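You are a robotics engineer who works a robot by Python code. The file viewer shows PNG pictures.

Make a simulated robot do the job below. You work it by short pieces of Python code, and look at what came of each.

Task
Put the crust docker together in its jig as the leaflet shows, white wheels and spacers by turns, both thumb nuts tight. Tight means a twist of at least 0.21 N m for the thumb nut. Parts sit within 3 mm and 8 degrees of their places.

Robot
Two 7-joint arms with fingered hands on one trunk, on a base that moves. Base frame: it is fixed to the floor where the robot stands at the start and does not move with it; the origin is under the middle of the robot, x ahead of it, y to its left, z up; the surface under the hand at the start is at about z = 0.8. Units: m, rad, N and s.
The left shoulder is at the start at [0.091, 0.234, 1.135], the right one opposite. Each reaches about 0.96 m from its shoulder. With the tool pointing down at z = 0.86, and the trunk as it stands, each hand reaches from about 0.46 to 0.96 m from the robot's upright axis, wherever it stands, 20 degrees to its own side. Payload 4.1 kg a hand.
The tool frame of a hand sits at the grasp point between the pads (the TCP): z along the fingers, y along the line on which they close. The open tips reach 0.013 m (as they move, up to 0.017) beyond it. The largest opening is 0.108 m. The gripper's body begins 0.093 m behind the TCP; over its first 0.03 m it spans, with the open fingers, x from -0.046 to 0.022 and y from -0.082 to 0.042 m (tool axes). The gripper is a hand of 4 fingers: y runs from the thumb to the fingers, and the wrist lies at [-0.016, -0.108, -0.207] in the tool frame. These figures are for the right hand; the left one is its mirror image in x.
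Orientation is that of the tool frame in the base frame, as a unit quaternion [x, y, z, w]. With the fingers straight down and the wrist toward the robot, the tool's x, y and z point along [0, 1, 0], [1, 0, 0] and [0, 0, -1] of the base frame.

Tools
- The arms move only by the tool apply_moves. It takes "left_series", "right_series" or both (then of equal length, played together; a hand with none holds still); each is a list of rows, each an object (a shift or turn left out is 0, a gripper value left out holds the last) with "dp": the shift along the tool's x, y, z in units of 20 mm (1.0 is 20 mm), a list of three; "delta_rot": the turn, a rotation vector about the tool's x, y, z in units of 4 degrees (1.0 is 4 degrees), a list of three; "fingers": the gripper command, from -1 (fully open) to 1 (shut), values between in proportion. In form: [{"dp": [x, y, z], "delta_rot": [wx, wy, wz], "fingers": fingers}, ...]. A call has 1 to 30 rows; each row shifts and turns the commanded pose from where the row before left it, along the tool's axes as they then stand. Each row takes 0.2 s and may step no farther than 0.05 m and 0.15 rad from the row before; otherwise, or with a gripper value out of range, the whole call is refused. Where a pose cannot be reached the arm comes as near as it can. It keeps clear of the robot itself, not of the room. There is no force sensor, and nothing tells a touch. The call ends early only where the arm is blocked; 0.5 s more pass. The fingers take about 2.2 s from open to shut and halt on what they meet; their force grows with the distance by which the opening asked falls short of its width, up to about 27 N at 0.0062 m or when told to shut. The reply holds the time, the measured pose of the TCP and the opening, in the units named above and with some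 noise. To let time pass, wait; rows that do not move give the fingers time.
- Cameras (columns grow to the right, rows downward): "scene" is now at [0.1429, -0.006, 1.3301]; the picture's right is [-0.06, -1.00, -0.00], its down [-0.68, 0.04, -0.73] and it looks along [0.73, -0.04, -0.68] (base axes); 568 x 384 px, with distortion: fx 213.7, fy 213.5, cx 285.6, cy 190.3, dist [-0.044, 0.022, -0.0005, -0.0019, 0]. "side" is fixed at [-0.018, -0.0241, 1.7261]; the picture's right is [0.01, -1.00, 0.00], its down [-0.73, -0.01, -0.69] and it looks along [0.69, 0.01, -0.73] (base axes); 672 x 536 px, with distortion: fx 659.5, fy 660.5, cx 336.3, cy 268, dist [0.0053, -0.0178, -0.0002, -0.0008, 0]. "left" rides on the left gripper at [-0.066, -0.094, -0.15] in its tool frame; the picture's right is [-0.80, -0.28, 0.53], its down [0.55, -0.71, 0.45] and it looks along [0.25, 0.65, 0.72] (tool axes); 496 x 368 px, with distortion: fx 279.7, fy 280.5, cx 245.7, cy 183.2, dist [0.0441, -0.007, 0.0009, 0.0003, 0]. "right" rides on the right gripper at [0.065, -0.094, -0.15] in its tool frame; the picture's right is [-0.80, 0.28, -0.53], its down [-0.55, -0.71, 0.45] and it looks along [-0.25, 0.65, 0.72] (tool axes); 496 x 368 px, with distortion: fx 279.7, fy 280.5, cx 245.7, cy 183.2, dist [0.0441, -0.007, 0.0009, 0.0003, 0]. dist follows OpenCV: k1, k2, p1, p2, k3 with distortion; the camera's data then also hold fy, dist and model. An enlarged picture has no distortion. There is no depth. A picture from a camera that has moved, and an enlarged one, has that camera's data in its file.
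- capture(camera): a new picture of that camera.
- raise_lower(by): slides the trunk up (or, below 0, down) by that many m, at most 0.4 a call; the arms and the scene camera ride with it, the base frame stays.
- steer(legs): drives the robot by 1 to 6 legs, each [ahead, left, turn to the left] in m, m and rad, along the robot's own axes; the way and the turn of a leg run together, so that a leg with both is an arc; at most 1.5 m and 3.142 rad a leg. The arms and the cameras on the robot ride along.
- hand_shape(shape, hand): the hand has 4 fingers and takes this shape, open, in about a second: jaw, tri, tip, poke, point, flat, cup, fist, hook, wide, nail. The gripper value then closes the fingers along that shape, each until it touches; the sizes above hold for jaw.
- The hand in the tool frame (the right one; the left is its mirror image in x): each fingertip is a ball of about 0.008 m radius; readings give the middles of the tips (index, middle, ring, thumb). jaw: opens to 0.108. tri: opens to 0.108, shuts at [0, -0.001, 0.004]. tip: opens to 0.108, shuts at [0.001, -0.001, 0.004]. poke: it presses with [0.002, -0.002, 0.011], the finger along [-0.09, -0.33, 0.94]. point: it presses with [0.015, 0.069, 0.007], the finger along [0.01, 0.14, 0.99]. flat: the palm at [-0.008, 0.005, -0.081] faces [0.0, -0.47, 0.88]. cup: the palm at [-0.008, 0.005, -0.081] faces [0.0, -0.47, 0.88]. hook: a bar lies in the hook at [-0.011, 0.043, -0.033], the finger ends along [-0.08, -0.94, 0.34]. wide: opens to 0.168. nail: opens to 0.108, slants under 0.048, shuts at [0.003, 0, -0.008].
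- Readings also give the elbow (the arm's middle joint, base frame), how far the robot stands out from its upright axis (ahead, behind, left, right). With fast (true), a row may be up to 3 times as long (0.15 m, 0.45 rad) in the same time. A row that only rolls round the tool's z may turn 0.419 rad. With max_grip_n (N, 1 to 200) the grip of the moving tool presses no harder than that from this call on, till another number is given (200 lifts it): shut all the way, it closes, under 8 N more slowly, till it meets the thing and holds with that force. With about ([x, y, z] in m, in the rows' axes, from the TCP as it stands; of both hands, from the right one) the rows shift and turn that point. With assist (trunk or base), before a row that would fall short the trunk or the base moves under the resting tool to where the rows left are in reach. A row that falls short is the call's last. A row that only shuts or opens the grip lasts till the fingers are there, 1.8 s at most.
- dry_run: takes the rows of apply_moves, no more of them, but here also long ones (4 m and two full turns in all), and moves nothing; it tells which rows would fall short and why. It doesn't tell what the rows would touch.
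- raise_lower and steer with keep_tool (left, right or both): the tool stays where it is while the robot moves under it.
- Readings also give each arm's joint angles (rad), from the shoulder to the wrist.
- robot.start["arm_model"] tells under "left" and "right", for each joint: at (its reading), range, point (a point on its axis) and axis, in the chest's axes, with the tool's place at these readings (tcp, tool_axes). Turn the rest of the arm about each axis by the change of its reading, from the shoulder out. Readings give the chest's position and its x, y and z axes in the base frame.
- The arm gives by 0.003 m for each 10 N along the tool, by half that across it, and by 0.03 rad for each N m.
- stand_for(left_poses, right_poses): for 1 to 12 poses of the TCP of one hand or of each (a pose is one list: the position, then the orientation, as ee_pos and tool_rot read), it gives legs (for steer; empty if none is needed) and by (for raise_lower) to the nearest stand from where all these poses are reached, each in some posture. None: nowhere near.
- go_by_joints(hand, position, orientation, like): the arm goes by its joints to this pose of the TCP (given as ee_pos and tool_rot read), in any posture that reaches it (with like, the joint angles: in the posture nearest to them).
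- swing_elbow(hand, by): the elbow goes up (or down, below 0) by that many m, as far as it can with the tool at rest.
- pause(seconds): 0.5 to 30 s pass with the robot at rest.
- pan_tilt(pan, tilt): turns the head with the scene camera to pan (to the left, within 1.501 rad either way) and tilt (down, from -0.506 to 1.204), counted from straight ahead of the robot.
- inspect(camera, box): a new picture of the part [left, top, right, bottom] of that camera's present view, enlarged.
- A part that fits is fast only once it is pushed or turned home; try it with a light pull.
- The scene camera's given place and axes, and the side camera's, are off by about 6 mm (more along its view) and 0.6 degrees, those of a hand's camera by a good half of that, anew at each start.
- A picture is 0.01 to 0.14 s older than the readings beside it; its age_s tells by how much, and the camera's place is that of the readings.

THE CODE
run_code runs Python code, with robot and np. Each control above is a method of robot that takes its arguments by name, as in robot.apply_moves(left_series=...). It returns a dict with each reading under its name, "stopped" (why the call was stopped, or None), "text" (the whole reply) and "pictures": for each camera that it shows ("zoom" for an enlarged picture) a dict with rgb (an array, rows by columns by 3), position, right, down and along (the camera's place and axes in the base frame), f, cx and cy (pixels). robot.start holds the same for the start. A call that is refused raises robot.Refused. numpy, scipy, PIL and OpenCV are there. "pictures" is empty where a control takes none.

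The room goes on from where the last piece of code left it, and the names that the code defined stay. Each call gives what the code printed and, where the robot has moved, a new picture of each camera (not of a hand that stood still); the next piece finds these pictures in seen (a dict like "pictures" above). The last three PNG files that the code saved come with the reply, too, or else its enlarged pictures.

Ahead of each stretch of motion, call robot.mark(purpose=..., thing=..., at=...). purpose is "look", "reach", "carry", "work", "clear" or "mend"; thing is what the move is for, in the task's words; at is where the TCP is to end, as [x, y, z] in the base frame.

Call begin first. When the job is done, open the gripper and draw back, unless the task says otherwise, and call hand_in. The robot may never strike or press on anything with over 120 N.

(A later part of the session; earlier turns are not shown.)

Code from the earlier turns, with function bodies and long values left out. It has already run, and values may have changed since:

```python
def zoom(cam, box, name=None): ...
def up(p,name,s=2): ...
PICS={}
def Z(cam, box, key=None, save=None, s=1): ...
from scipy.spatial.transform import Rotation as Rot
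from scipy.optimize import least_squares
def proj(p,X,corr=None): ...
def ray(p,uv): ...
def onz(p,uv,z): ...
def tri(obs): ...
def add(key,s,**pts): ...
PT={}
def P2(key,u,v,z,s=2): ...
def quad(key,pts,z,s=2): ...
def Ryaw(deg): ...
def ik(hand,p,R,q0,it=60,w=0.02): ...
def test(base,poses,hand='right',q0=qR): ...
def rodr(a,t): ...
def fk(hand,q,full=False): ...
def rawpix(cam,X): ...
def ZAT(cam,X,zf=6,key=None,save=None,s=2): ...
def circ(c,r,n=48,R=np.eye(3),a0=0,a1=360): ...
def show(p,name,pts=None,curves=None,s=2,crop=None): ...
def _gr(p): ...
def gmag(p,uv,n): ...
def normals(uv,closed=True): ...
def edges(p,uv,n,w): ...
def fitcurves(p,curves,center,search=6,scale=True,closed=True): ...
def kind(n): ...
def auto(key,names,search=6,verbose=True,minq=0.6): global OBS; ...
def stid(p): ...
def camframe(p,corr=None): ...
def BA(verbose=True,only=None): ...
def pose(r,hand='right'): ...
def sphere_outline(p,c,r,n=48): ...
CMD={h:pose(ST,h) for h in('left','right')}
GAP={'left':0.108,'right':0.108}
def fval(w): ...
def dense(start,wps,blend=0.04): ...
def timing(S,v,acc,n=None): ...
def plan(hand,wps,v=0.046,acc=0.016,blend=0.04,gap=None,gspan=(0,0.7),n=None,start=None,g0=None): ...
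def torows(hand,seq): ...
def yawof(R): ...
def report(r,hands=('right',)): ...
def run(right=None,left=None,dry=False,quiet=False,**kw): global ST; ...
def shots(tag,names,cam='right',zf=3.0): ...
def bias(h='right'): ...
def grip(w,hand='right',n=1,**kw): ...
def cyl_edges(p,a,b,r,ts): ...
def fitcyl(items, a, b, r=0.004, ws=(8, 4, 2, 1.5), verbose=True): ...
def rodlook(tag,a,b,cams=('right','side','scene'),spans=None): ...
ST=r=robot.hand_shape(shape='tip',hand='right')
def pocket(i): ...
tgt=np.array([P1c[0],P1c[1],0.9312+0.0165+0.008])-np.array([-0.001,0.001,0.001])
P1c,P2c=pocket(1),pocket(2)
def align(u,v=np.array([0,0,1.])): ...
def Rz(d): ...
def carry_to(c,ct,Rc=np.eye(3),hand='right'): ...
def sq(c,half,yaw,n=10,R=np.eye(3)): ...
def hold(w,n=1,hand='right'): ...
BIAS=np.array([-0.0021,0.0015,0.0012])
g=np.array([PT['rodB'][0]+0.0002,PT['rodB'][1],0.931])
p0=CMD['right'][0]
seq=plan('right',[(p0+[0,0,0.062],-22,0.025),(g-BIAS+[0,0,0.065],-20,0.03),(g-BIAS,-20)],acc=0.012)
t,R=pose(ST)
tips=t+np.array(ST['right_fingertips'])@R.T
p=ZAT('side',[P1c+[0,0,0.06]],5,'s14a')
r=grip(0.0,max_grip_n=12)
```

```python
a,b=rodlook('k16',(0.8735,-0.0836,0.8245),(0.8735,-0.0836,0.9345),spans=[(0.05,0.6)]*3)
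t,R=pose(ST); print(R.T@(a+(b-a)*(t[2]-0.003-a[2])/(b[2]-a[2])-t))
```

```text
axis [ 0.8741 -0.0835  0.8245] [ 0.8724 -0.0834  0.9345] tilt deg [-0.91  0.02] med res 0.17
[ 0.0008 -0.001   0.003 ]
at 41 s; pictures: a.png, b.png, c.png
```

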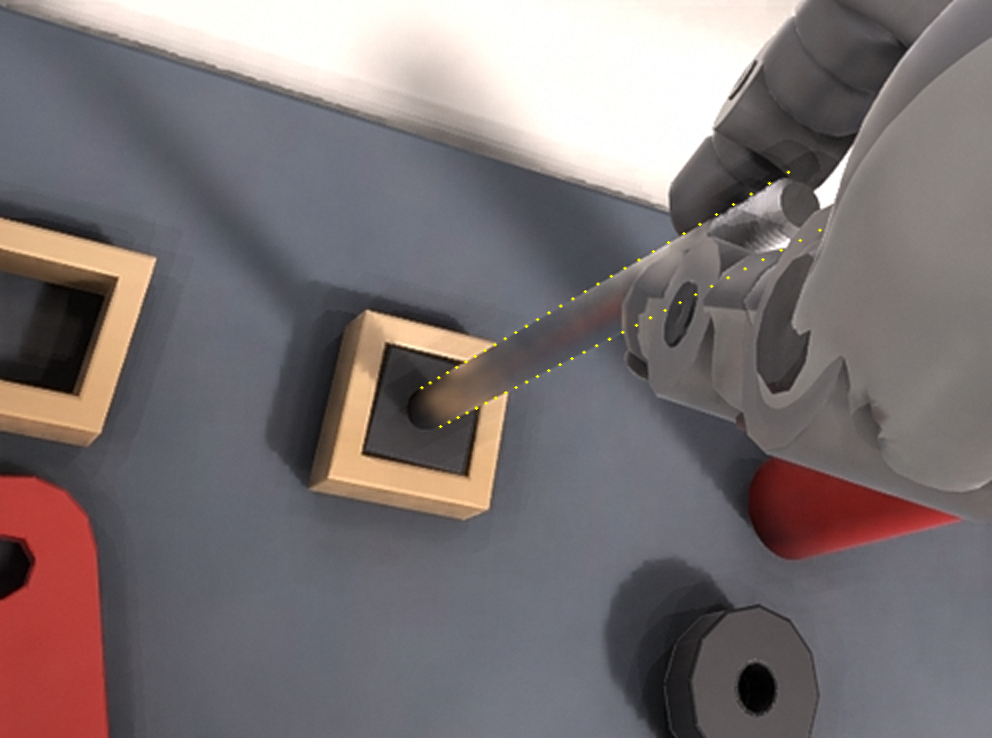

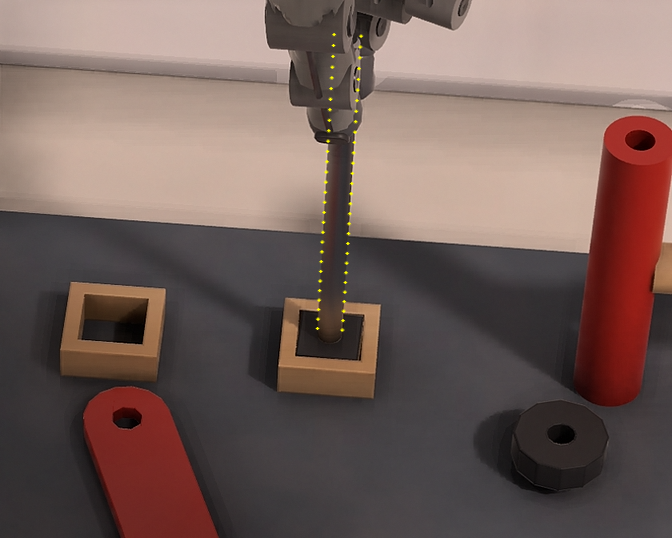

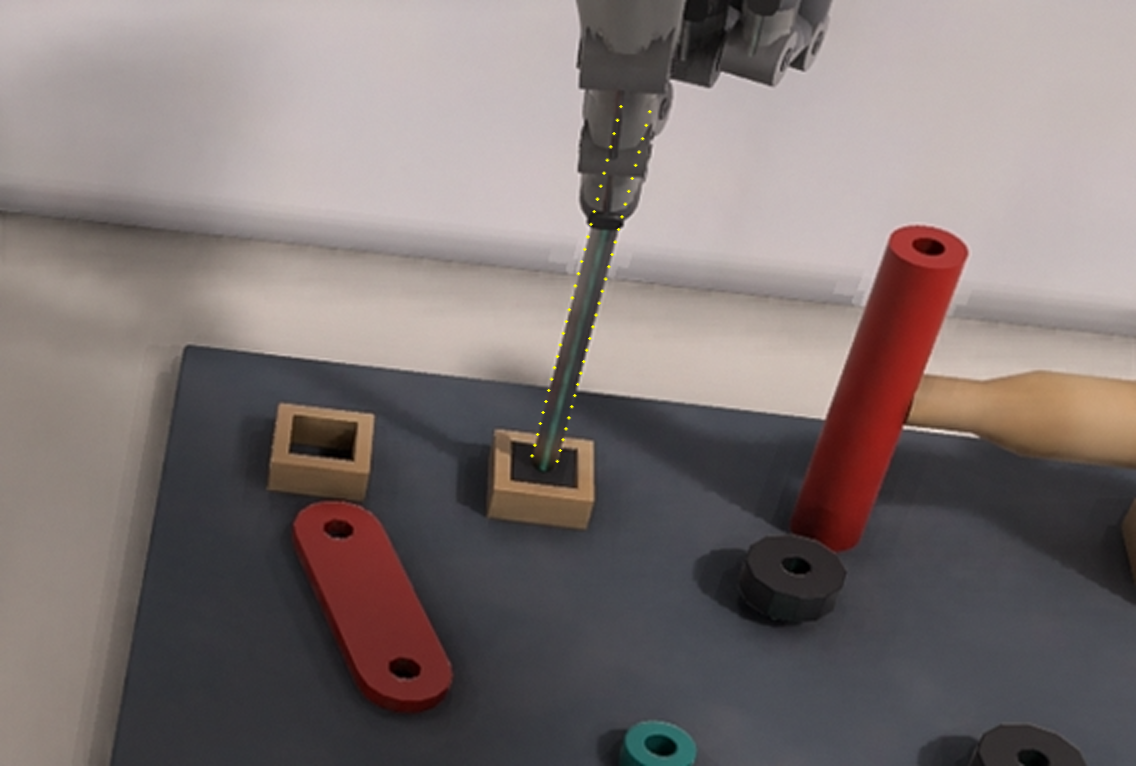

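```python
robot.mark(purpose="carry", thing="second rod", at=[float(P2c[0]),float(P2c[1]),0.936])
p0=CMD['right'][0]; tgt=np.array([P2c[0]+0.001,P2c[1]-0.001,0.9322+0.0035+0.010+0.007])-np.array([-0.002,0.0018,0.0015])
seq=plan('right',[(p0+[0,0,0.06],-20,0.03),((0.765,0.2,0.99),-21,0.06),(tgt+[0,0,0.03],-21.5,0.025),(tgt,-21.5)],v=0.04,acc=0.008)
r=run(seq); print(len(seq),r['right_fingertips'])
for cam,zf,nm in(('right',4,'a'),('left',6,'b'),('side',9,'c')):
    p=ZAT(cam,[P2c+[0,0.012,0.012]],zf,'k15_'+cam); show(p,nm+'.png',{n:PT[n] for n in PT if n[0] in 'P'},s=2)
```

```text
right t 45.3 pos [0.6749 0.2817 0.9523] err mm [-3.3  1.4  1.1] rot err [-0.03  0.25  0.06] yaw -21.4 gap 0.0004 q [1.81, 0.197, -1.393, 1.187, -1.957, 1.67, -1.323] 
18 [[0.0009, 0.0066, 0.0049], [-0.0091, -0.0031, -0.0625], [-0.0274, -0.0046, -0.071], [0.0007, -0.0107, 0.0032]]
at 45 s; pictures: scene, right, side, a.png, b.png, c.png
```

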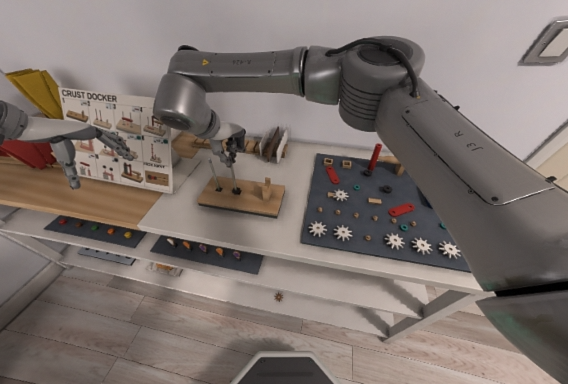

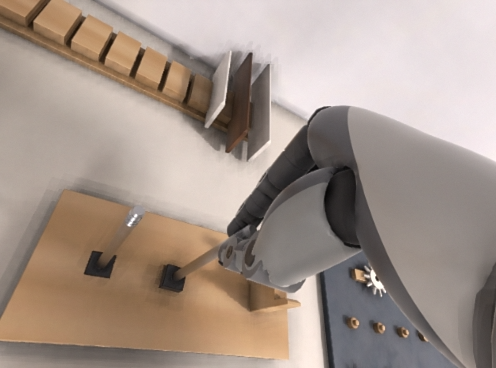

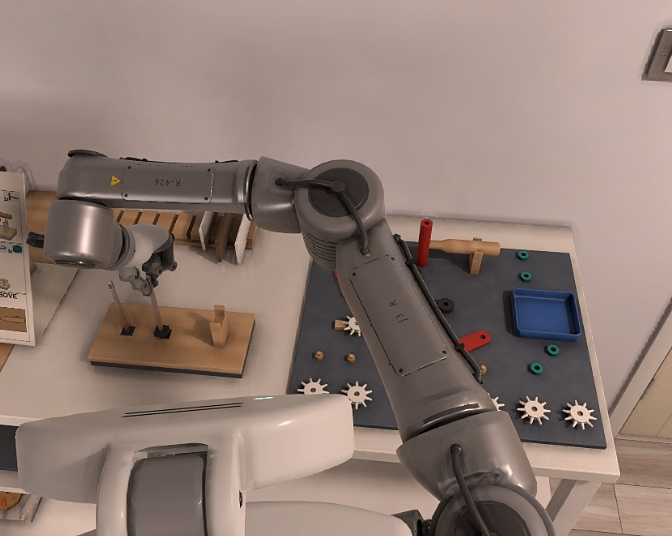

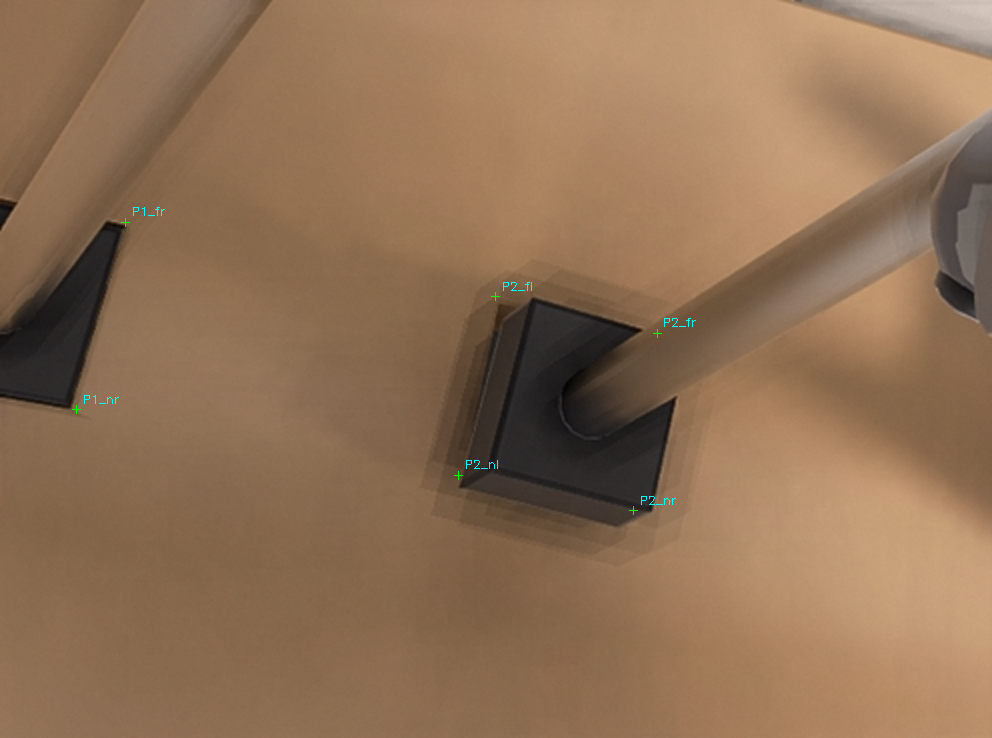

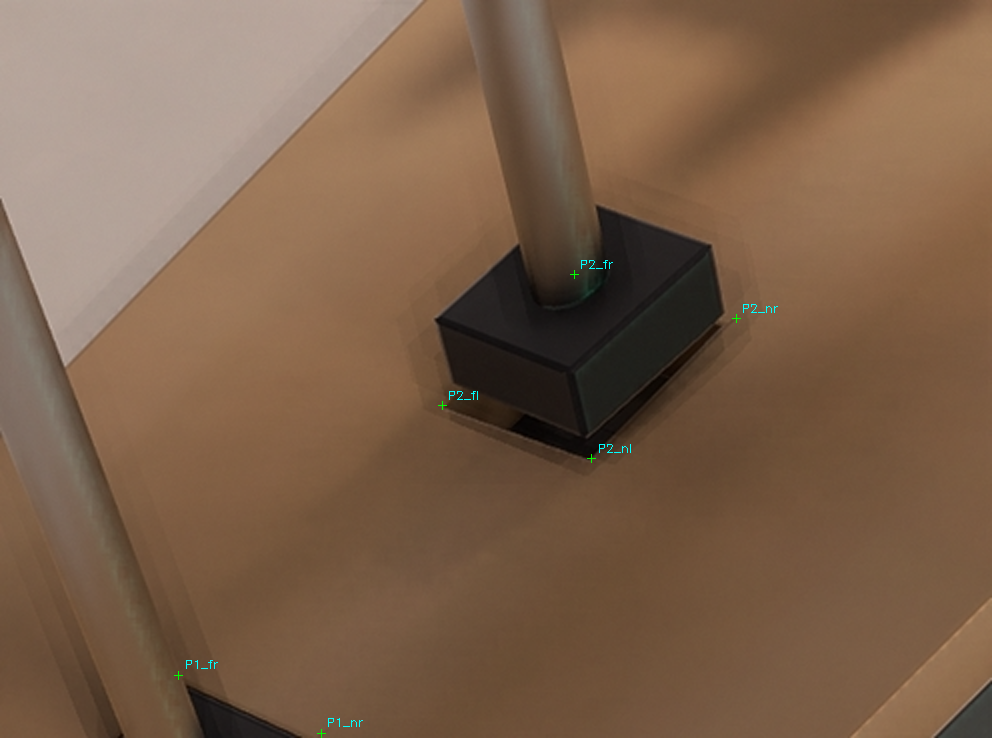

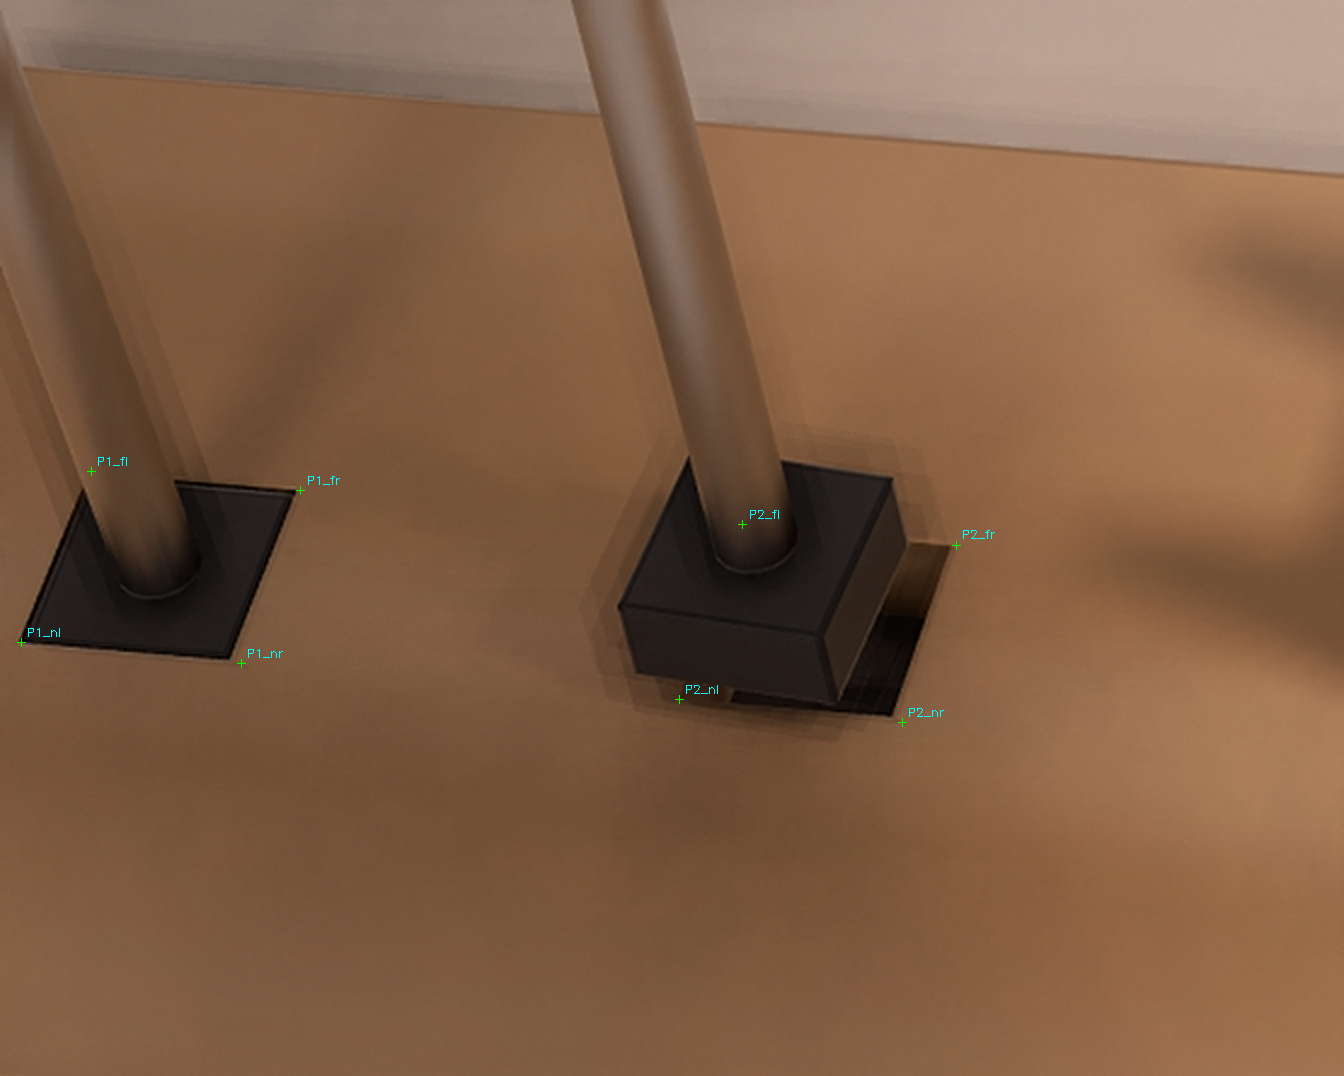

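```python
CN={'fl':(1,1),'fr':(1,-1),'nr':(-1,-1),'nl':(-1,1)}
def fithead(obs,c0):
    def f(x):
        R=Rot.from_rotvec(x[3:]).as_matrix(); r=[]
        for k,d in obs.items():
            for n,(u,v) in d.items():
                X=x[:3]+R@np.array([*(np.array(CN[n[-2:]])*0.0099),0 if n.startswith('Hb') else 0.0097])
                r.append(proj(PICS[k],X)-np.array([(u+.5)/2-.5,(v+.5)/2-.5]))
        return np.concatenate(r)
    s=least_squares(f,np.r_[c0,0,0,-0.08],x_scale=[1e-3]*3+[1e-2]*3); print(s.x[:3],np.degrees(s.x[3:]),s.fun.round(1)); return s.x
x=fithead({'k15_right':dict(H_fl=(532,297),H_nl=(493,470),H_nr=(652,510),Hb_nl=(459,487),Hb_nr=(619,527)),
'k15_left':dict(H_fl=(435,319),H_nl=(574,371),H_nr=(712,244),Hb_fl=(453,383),Hb_nl=(586,438),Hb_nr=(724,314)),
'k15_side':dict(H_nl=(618,605),H_nr=(821,634),H_fr=(893,477),Hb_nl=(636,672),Hb_nr=(838,702),Hb_fr=(908,545))},P2c+[0,0,0.007])
print(P2c, pose(ST)[0])
```

```text
[0.6717 0.2857 0.8326] [ 1.9714  2.079  -7.9323] [-1.8 -1.  -3.2 -1.8 -1.4 -1.9 -1.2 -1.2 -1.5 -2.1  1.5 -0.4  0.1 -1.4  0.8 -0.6  0.7 -0.8  1.3 -2.6  0.8 -2.   0.8  1.1  0.6  1.6 -0.3  1.1 -0.1  0.4 -0.5
  0.4 -0.6 -0.1]
[0.6752 0.2831 0.826 ] [0.6749 0.2817 0.9523]
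at 45 s; pictures: none, as the robot has not moved
```

```python
t,R=pose(ST); hb=x[:3]; top=t+R@np.array([0.0008,-0.001,0.003])
Rc=Rz(2.9)@align((top-hb)/np.linalg.norm(top-hb)+Rot.from_rotvec(x[3:]).apply([0,0,1])*0.5)
pn,Rn=carry_to(hb,[P2c[0],P2c[1],0.8285],Rc)
r=run(plan('right',[(pn,Rn)],acc=0.004))
for cam,zf,nm in(('right',5,'a'),('left',6,'b'),('side',10,'c')):
    p=ZAT(cam,[P2c+[0,0,0.008]],zf,'k17_'+cam); show(p,nm+'.png',None,[sq(P2c+[0,0,0.003],0.0099,-5),sq(P2c+[0,0,0.0127],0.0099,-5)],s=2 if cam!='side' else 1)
```

```text
right t 46.8 pos [0.677  0.2815 0.9495] err mm [-1.7  0.3  2.2] rot err [ 0.09  0.09 -0.04] yaw -18.6 gap 0.0 q [1.817, 0.192, -1.414, 1.203, -1.981, 1.656, -1.347]
at 47 s; pictures: scene, right, side, a.png, b.png, c.png
```

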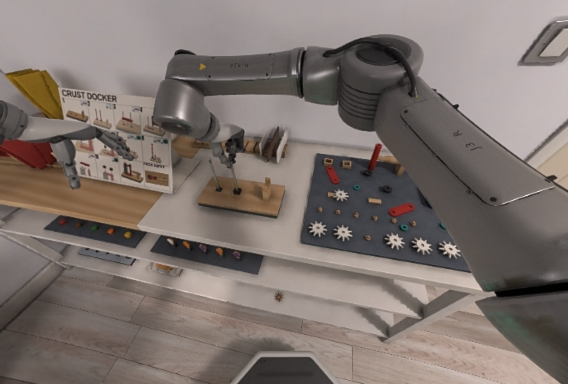

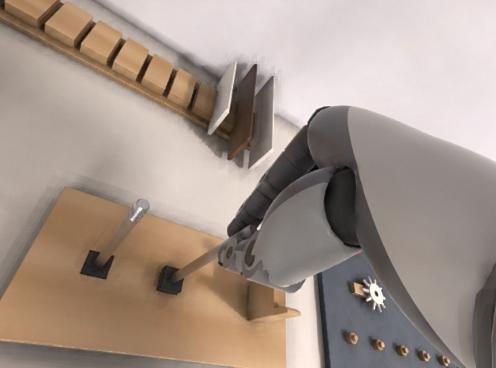

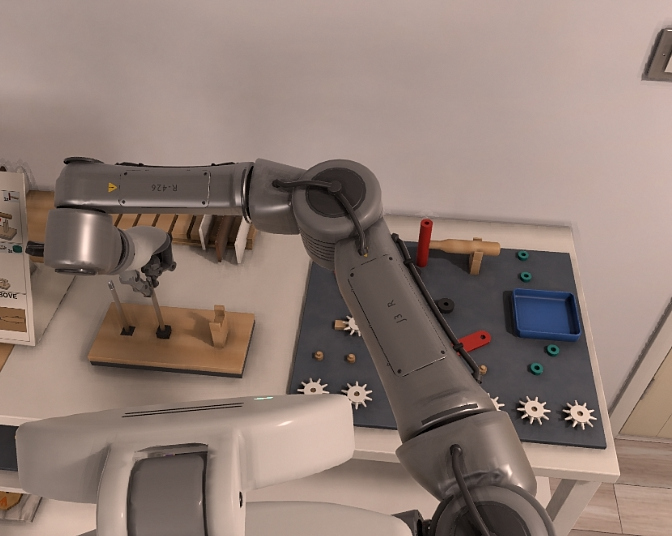

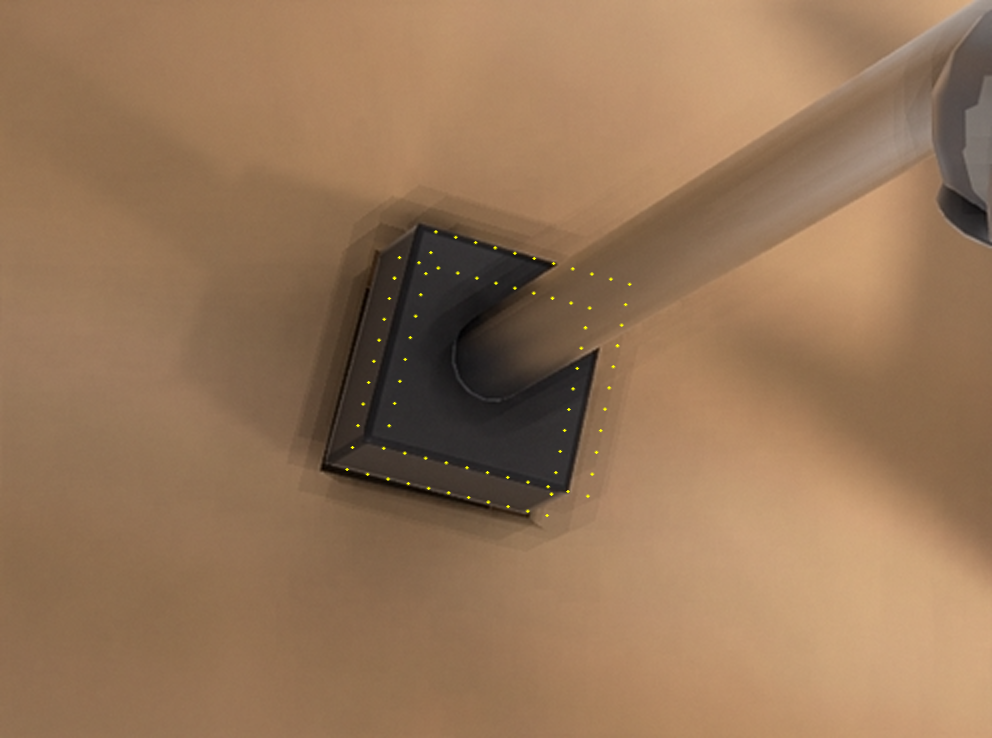

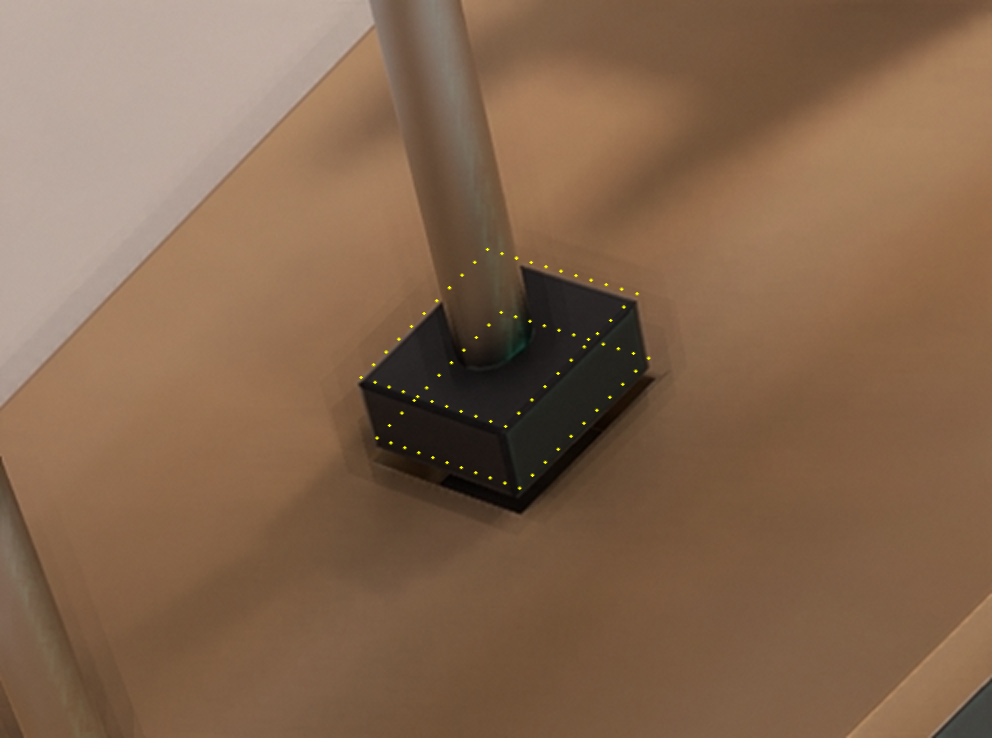

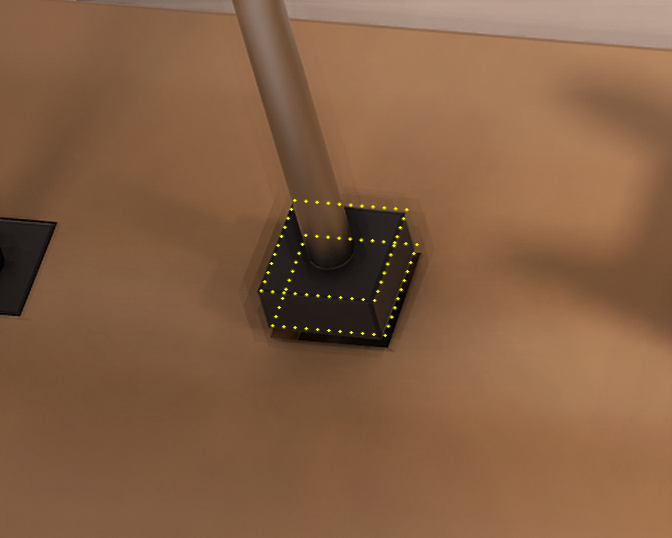

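```python
robot.mark(purpose="work", thing="second rod", at=[0.6752,0.2831,0.935])
p0,R=CMD['right']
r=run(plan('right',[(p0+[0.0002,-0.0006,-0.0015],R,0.001),(p0+[0.0002,-0.0006,-0.0148],R)],v=0.004,acc=0.003))
for cam,zf,nm in(('right',5,'a'),('left',6,'b')):
    p=ZAT(cam,[P2c+[0,0,0.008]],zf,'k18_'+cam); show(p,nm+'.png',None,[sq(P2c,0.0099,-5)],s=1)
```

```text
right t 48.5 pos [0.6764 0.2823 0.9334] err mm [-2.5  1.7  0.9] rot err [ 0.09  0.09 -0.04] yaw -18.6 gap 0.0 q [1.799, 0.183, -1.428, 1.206, -1.991, 1.642, -1.332]
at 49 s; pictures: scene, right, side, a.png, b.png
```

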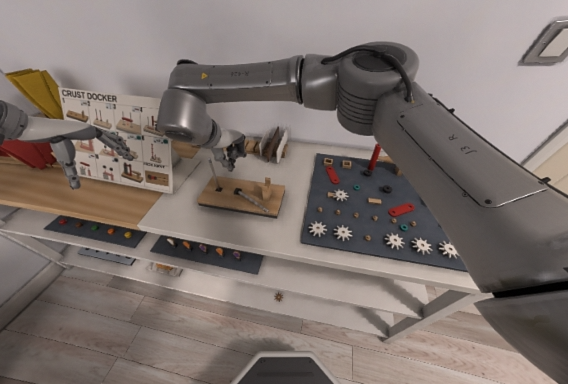

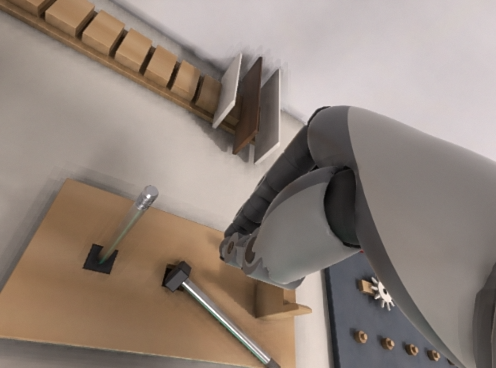

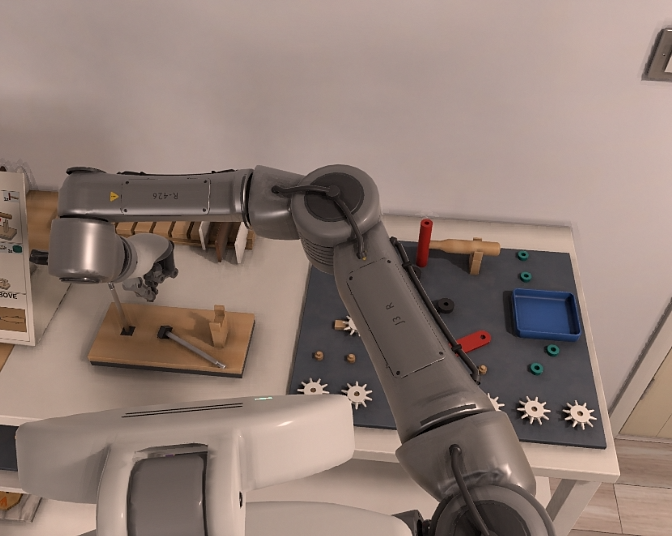

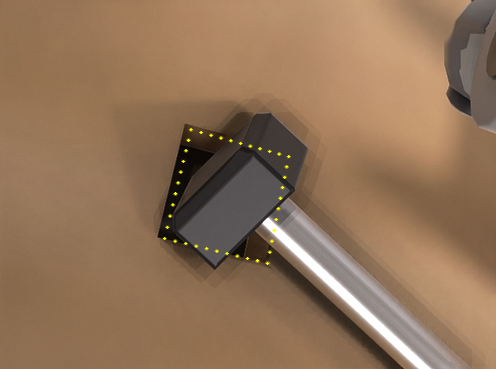

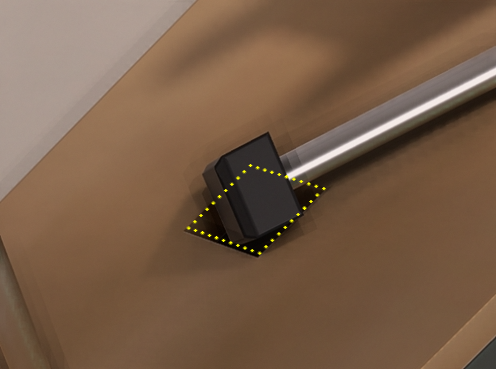

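```python
its=[]
a0=np.array([0.672,0.281,0.833]); b0=np.array([0.605,0.172,0.830])
for cam,zf,nm in(('right',2.6,'a'),('left',2.5,'b'),('side',6,'c')):
    p=ZAT(cam,[a0,b0],zf,'k19_'+cam); show(p,nm+'.png',{n:PT[n] for n in PT if n[0] in 'Pjf'})
print(ST['right_fingertips'])
```

```text
[[0.0022, 0.002, 0.0042], [-0.0092, -0.003, -0.0645], [-0.0274, -0.0046, -0.071], [0.0018, -0.0081, 0.0033]]
at 49 s; pictures: a.png, b.png, c.png
```

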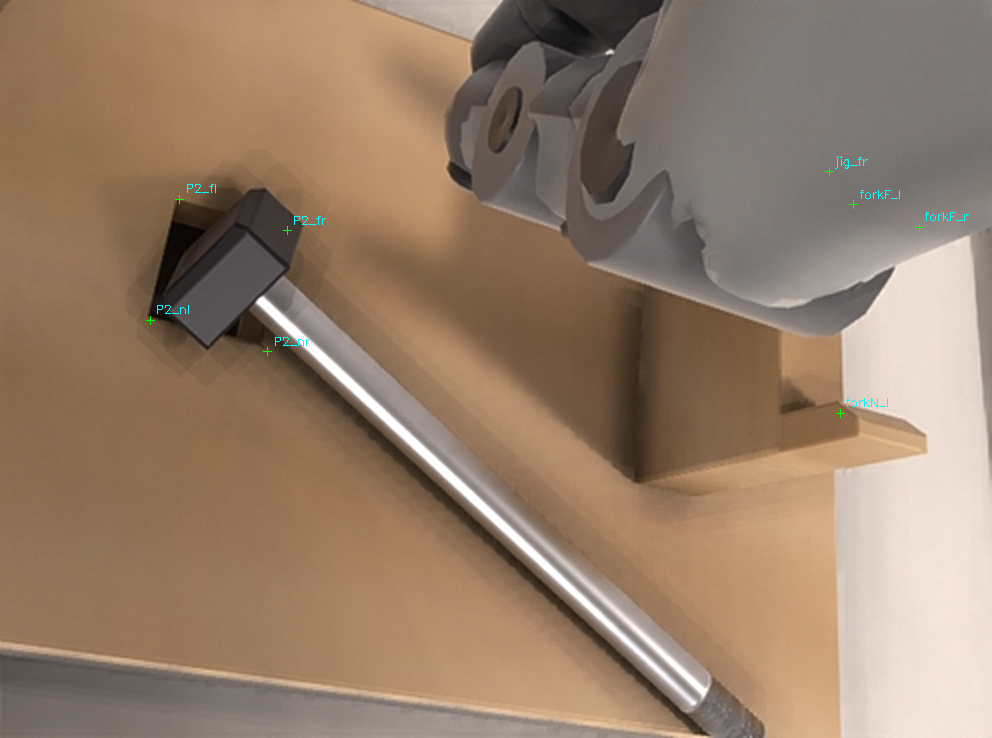

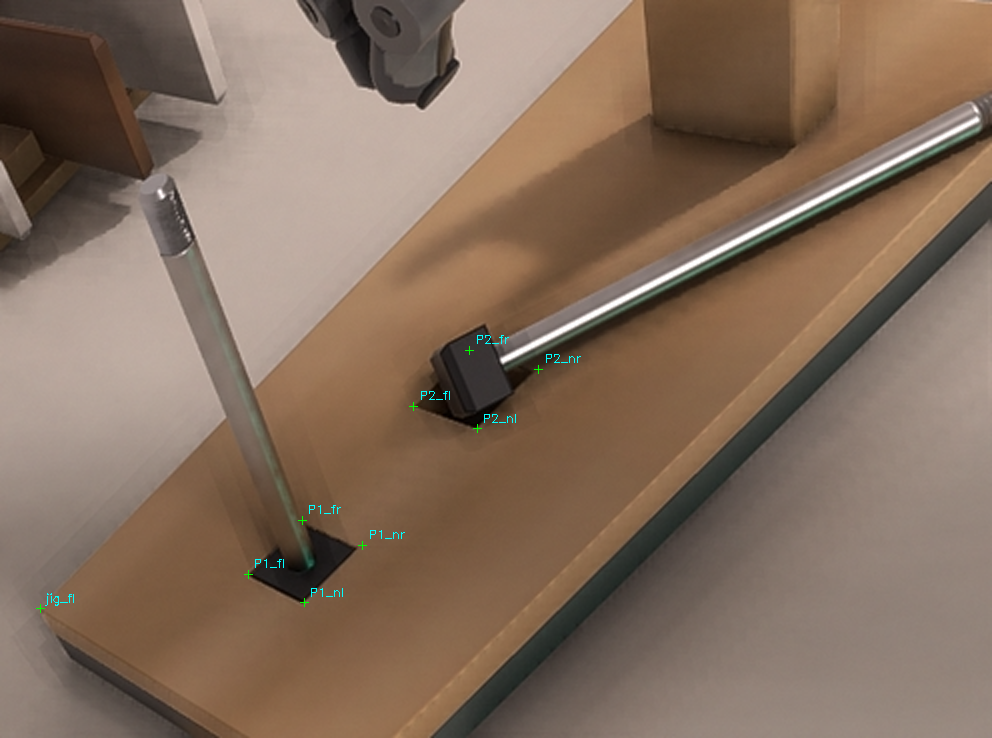

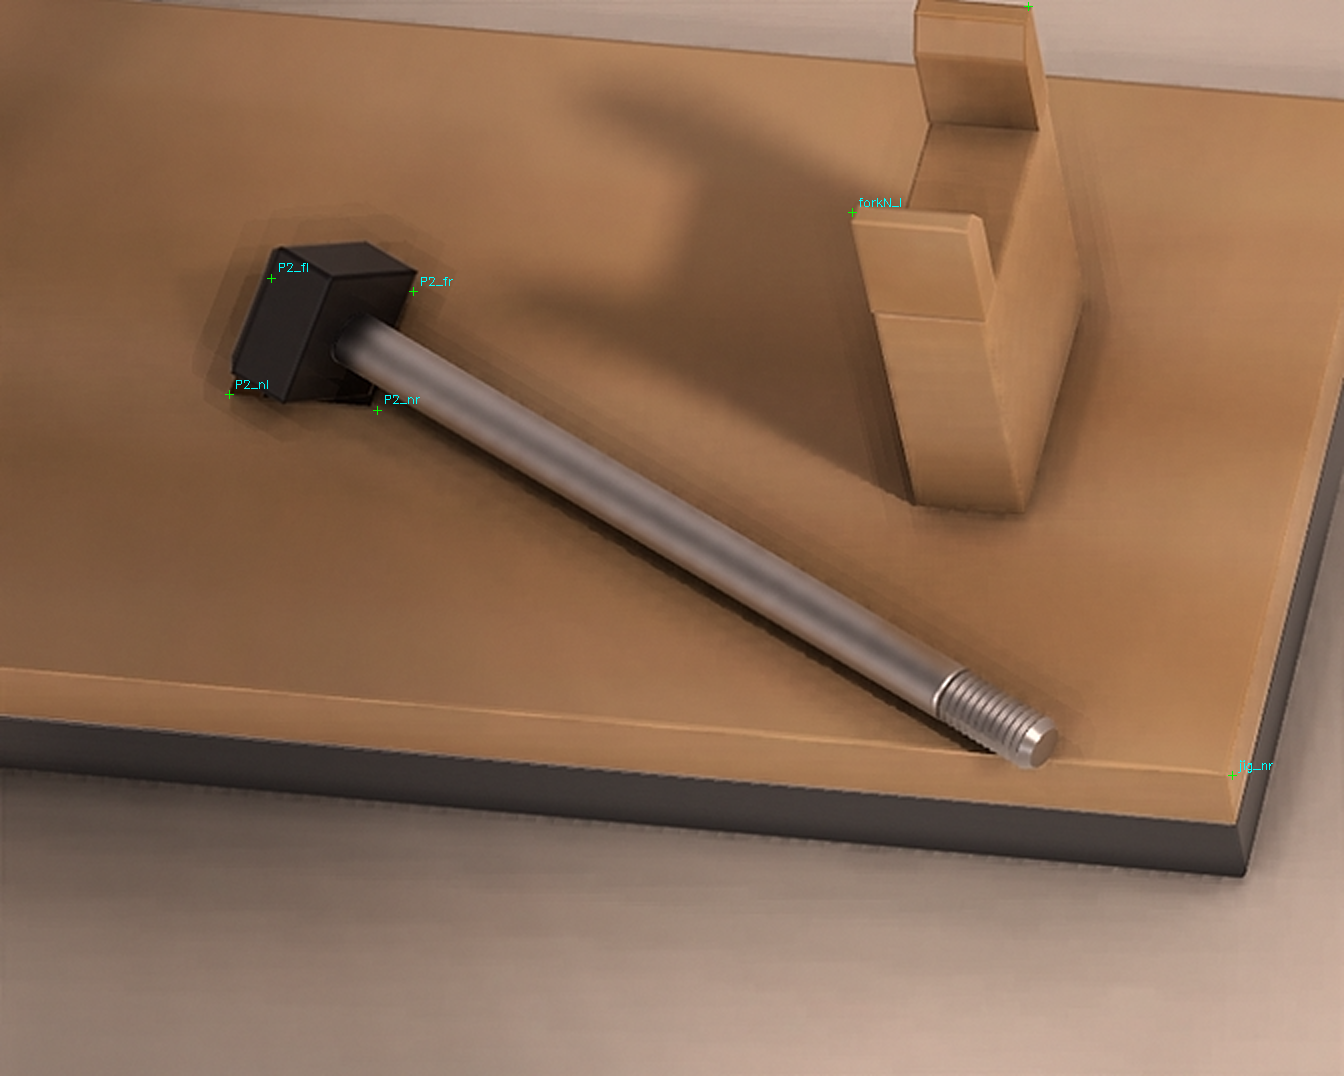

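```python
RODM={'T1':(.0099,.0099,.0097),'T2':(-.0099,.0099,.0097),'T3':(-.0099,-.0099,.0097),'T4':(.0099,-.0099,.0097),'B1':(.0099,.0099,0),'B2':(-.0099,.0099,0),'B3':(-.0099,-.0099,0),'B4':(.0099,-.0099,0),'tip':(0,0,0.1368),'thr':(0,0,0.1215)}
def fitrod(obs,c0,Rinit):
    def f(x):
        R=Rot.from_rotvec(x[3:]).as_matrix()@Rinit; r=[]
        for k,d in obs.items():
            for n,(u,v) in d.items(): r.append(proj(PICS[k],x[:3]+R@np.array(RODM[n]))-np.array([(u+.5)/2-.5,(v+.5)/2-.5]))
        return np.concatenate(r)
    s=least_squares(f,np.r_[c0,0,0,0],x_scale=[1e-3]*3+[1e-2]*3,loss='soft_l1'); print('res',s.fun.round(0)); return s.x[:3],Rot.from_rotvec(s.x[3:]).as_matrix()@Rinit
obs={'k19_side':dict(T1=(331,277),T2=(416,271),T4=(287,403),B1=(279,248),B2=(365,242),B4=(233,373),tip=(1041,746),thr=(955,694)),
'k19_right':dict(T1=(289,268),T4=(208,349),B1=(238,225),B4=(166,303),thr=(699,699)),
'k19_left':dict(T1=(487,325),T4=(513,394),B1=(441,349),B4=(467,417),B2=(431,361))}
d=np.array([-0.54,-0.84,0]); best=None
e1=np.cross([0,0,1],d)
for a_ in (0,90,180,270):
    Ri=np.c_[e1,np.cross(d,e1),d]@Rz(a_)
    c,Rr=fitrod(obs,np.array([0.678,0.289,0.834]),Ri); print(c,Rr[:,2],Rr[:,0])
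```

```text
res [ 10.   1. -64.   0.   0.   0.   8.   1. -66.  -1.  -0.   0.  -0.  -1.  -4.   0.   1.  -5.   0.  -1.   6.  -1.   0.   5.  -2.  -2.  -3.   2.  -0.   1.   2.
  -1.   5.  -2.  16. -20.]
[0.6674 0.291  0.844 ] [-0.4472 -0.8849 -0.119 ] [ 0.5639 -0.1767 -0.805 ]
res [ 10.   1. -64.   0.   0.   1.   8.   1. -66.  -1.  -0.   1.  -0.  -1.  -4.   0.   1.  -5.  -0.  -1.   6.  -1.  -0.   5.  -2.  -2.  -3.   2.  -0.   1.   2.
  -1.   5.  -2.  16. -20.]
[0.6674 0.291  0.844 ] [-0.4472 -0.8849 -0.1189] [ 0.5636 -0.1769 -0.8034]
res [ 10.   1. -64.   0.   0.   0.   8.   1. -66.  -1.  -0.   0.  -0.  -1.  -4.   0.   1.  -5.   0.  -1.   6.  -1.   0.   5.  -2.  -2.  -3.   2.  -0.   1.   2.
  -1.   5.  -2.  16. -20.]
[0.6674 0.291  0.844 ] [-0.4472 -0.8849 -0.119 ] [ 0.5639 -0.1767 -0.805 ]
res [ 10.   1. -64.   0.   0.   1.   8.   1. -66.  -1.  -0.   1.  -0.  -1.  -4.   0.   1.  -5.  -0.  -1.   6.  -1.  -0.   5.  -2.  -2.  -3.   2.  -0.   1.   2.
  -1.   5.  -2.  16. -20.]
[0.6674 0.291  0.844 ] [-0.4472 -0.8849 -0.1189] [ 0.5636 -0.1769 -0.8034]
at 49 s; pictures: none, as the robot has not moved
```

```python
RODM={k:(v[0],-v[1],v[2]) for k,v in RODM.items()}
c,Rr=fitrod(obs,np.array([0.678,0.289,0.834]),np.c_[e1,np.cross(d,e1),d]@Rz(90)); print(c,Rr)
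rc,rd=c.copy(),Rr[:,2].copy(); print('az',np.degrees(np.arctan2(rd[1],rd[0])),'pitch',np.degrees(np.arcsin(rd[2])))
for s_ in (0.01,0.03,0.05,0.07,0.09,0.12,0.137): print(s_,rc+rd*s_)
print('fork foot',P2('k19_side',914,503,0.826),P2('k19_side',1024,512,0.826),P2('k19_side',1085,302,0.826))
print(ST['chest position'],ST['chest axes'],ST['left_joint angles'])
```

```text
res [ 1.  1.  0. -0. -2.  0.  1.  0.  1. -0. -0. -0. -1. -1. -1. -0. -0. -0. -1. -0.  5.  2. -1.  4. -5. -6. -2.  1. -1.  1.  2. -2.  4. -1.  1. -4.]
[0.6785 0.2862 0.8301] [[-0.6183 -0.58   -0.5268]
 [ 0.3678  0.3772 -0.8481]
 [ 0.6906 -0.7201 -0.02  ]]
az -121.84558565895973 pitch -1.1442223113262606
0.01 [0.6732 0.2777 0.8299]
0.03 [0.6627 0.2608 0.8295]
0.05 [0.6522 0.2438 0.8291]
0.07 [0.6416 0.2268 0.8287]
0.09 [0.6311 0.2099 0.8283]
0.12 [0.6153 0.1844 0.8277]
0.137 [0.6063 0.17   0.8274]
fork foot [0.6482 0.1937 0.826 ] [0.6469 0.178  0.826 ] [0.6845 0.1742 0.826 ]
[0.0832, 0.0587, 1.1187] [[0.9929, 0.1186, -0.0037], [-0.1186, 0.9929, -0.0027], [0.0034, 0.0031, 1.0]] [1.696, 1.915, -1.703, 2.227, 1.703, -0.757, 0.173]
at 49 s; pictures: none, as the robot has not moved
```

```python
def Rside(phi,hand='left',pitch=0):
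    z=np.array([np.cos(np.radians(phi)),np.sin(np.radians(phi)),0]); x=np.array([0,0,-1.]) if hand=='left' else np.array([0,0,1.])
    return np.c_[x,np.cross(z,x),z]
pk=rc+rd*0.05; YL=np.degrees(np.arctan2(rd[1],rd[0]))+90; print(pk,YL)
def longrows(hand,poses):
    p,R=CMD[hand]; rows=[]
    for q,Q in poses:
        Q=Ryaw(Q) if np.isscalar(Q) else Q; q=np.array(q)
        rows.append({'dp':[float(a) for a in R.T@(q-p)/0.02],'delta_rot':[float(a) for a in np.degrees(Rot.from_matrix(R.T@Q).as_rotvec())/4]}); p,R=q,Q
    return rows
from scipy.spatial.transform import Slerp
for phi in (-20,-45):
    Rf=Rside(phi); sl=Slerp([0,1],Rot.from_matrix([Ryaw(YL),Rf]))
    L=[((0.63,0.27,1.0),YL),((pk[0],pk[1],0.835),YL),((pk[0]-0.01,pk[1],0.96),YL),((0.64,0.17,0.98),sl(0.5).as_matrix()),((0.66,0.08,0.96),Rf),((0.66,0.08,0.92),Rf)]
    Rr_=[((0.68,0.0,1.07),-10)]*5+[((0.66,0.08,0.99),-10)]
    r=robot.dry_run(left_series=longrows('left',L),right_series=longrows('right',Rr_)); print(phi,r['text'])
    q=np.array(ST['left_joint angles']); C=np.array(ST['chest position']); RC=Rot.from_euler('z',0.119).as_matrix()
    for p_,Q in L:
        Q=Ryaw(Q) if np.isscalar(Q) else Q
        q,e,m=ik('left',RC.T@(np.array(p_)-C),RC.T@Q,q,40); pts=fk('left',q,True)[2]@RC.T+C; print(q.round(2),round(e,4),round(m,2),'elbow',pts[3].round(2),'w',pts[5].round(2))
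```

```text
[0.6522 0.2438 0.8291] -31.845585658959735
-20 every row is in reach
left fingertips at the last pose, as now bent (base frame): [[0.684, 0.136, 0.93], [0.684, 0.137, 0.911], [0.68, 0.138, 0.893], [0.64, 0.022, 0.915]]
right fingertips at the last pose, as now bent (base frame): [[0.66, 0.083, 0.988], [0.653, 0.073, 1.056], [0.649, 0.055, 1.063], [0.65, 0.084, 0.989]]
[ 1.44  1.27 -1.26  2.3   1.27 -0.99  0.81] 0.0 0.21 elbow [0.35 0.62 1.2 ] w [0.55 0.34 1.21]
[ 1.04  1.02 -1.25  2.17  0.82 -0.98  0.85] 0.0 0.35 elbow [0.38 0.6  1.06] w [0.57 0.31 1.04]
[ 1.28  1.13 -1.17  2.27  1.12 -1.07  0.85] 0.0 0.25 elbow [0.38 0.61 1.15] w [0.56 0.31 1.17]
[ 0.55  0.61 -0.76  2.42 -0.   -1.3   1.62] 0.0 0.1 elbow [0.32 0.51 0.86] w [0.45 0.27 1.06]
[ 0.23 -0.13 -0.84  1.84 -1.25 -1.19  2.6 ] 0.0 0.27 elbow [0.23 0.24 0.76] w [0.43 0.05 0.94]
[ 0.17 -0.11 -0.83  1.77 -1.32 -1.12  2.71] 0.0 0.29 elbow [0.21 0.25 0.75] w [0.43 0.05 0.9 ]
-45 every row is in reach
left fingertips at the last pose, as now bent (base frame): [[0.705, 0.121, 0.931], [0.706, 0.121, 0.912], [0.703, 0.124, 0.894], [0.617, 0.036, 0.915]]
right fingertips at the last pose, as now bent (base frame): [[0.66, 0.083, 0.988], [0.653, 0.073, 1.056], [0.649, 0.055, 1.063], [0.65, 0.084, 0.989]]
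[ 1.44  1.27 -1.26  2.3   1.27 -0.99  0.81] 0.0 0.21 elbow [0.35 0.62 1.2 ] w [0.55 0.34 1.21]
[ 1.04  1.02 -1.25  2.17  0.82 -0.98  0.85] 0.0 0.35 elbow [0.38 0.6  1.06] w [0.57 0.31 1.04]
[ 1.28  1.13 -1.17  2.27  1.12 -1.07  0.85] 0.0 0.25 elbow [0.38 0.61 1.15] w [0.56 0.31 1.17]
[ 0.66  0.86 -0.79  2.39  0.34 -1.02  1.68] 0.0 0.12 elbow [0.33 0.58 0.94] w [0.48 0.31 1.08]
[ 0.12 -0.07 -0.69  2.05 -0.71 -0.76  2.15] 0.0 0.33 elbow [0.19 0.26 0.74] w [0.44 0.15 0.94]
[ 0.02 -0.11 -0.65  1.96 -0.77 -0.6   2.17] 0.0 0.29 elbow [0.16 0.25 0.74] w [0.44 0.15 0.9 ]
at 49 s; pictures: scene, side
```

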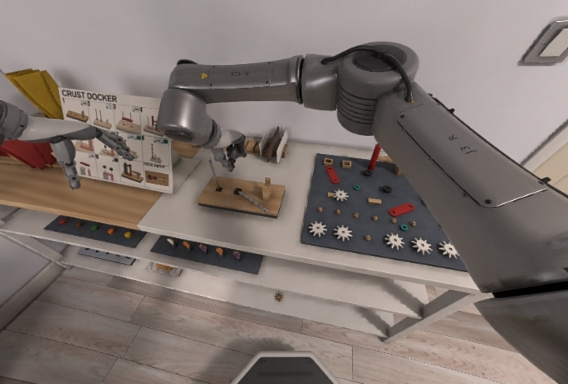

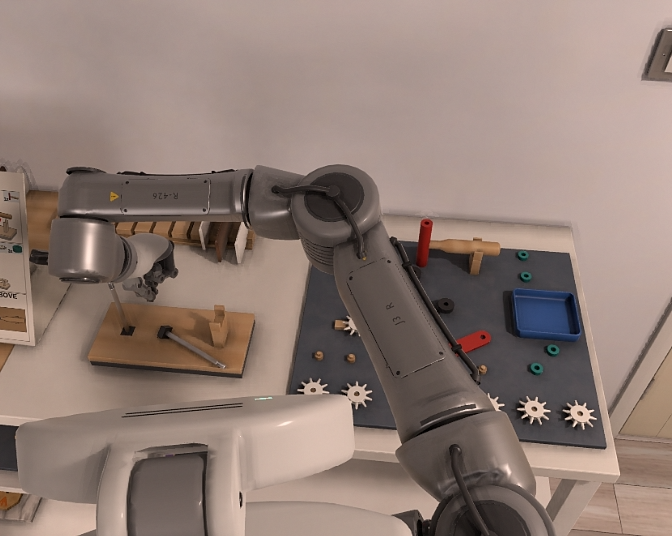

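```python
robot.mark(purpose="mend", thing="second rod", at=[float(pk[0]),float(pk[1]),0.86])
ST=r=robot.hand_shape(shape='nail',hand='left'); GAP['left']=0.108; print(r['left_fingertips'])
p0=CMD['right'][0]
sR=plan('right',[(p0+[0,-0.02,0.09],-17,0.05),((0.69,0.0,1.09),-10)],gap=0.04,gspan=(0,0.5))
sL=hold(0.108,2,'left')+plan('left',[((0.61,0.30,1.01),-28,0.05),((pk[0],pk[1],0.93),YL,0.03),((pk[0],pk[1],0.862),YL)],gap=0.018,gspan=(0,0.75),acc=0.012)
r=run(sR,sL); print(r['left_fingertips'])
t,R=pose(ST,'left'); tips=t+np.array(ST['left_fingertips'])@R.T
for cam,zf,nm in(('left',3,'a'),('scene',6,'b'),('side',6,'c')):
    p=ZAT(cam,[t+[0,0,-0.015]],zf,'k20_'+cam); show(p,nm+'.png',{'pk':pk,'tcp':t},[sphere_outline(p,c,0.008) for c in tips[[0,3]]]+cyl_edges(p,rc,rc+rd*0.137,0.004,np.linspace(0.1,1,30)))
```

```text
[[0.0, 0.0607, 0.0024], [0.0098, -0.004, -0.0494], [0.0268, -0.0085, -0.0535], [0.0082, -0.0604, 0.0029]]
right t 54.1 pos [0.6871 0.0017 1.0921] err mm [-2.9  1.7  2.1] rot err [ 0.01  0.16 -0.14] yaw -10.1 gap 0.0402 q [1.803, 1.021, -1.257, 1.808, -1.801, 1.628, -1.7] 
left t 54.1 pos [0.6511 0.2444 0.8647] err mm [-1.1  0.6  2.7] rot err [0.   0.   0.41] yaw -31.4 gap 0.0178 q [1.466, 1.127, -1.721, 2.213, 0.784, -0.731, 1.119] 
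[[-0.0013, 0.0157, -0.0086], [0.01, -0.0037, -0.0506], [0.0261, -0.0075, -0.0594], [-0.0008, -0.0172, -0.0089]]
at 54 s; pictures: scene, right, left, side, a.png, b.png, c.png
```

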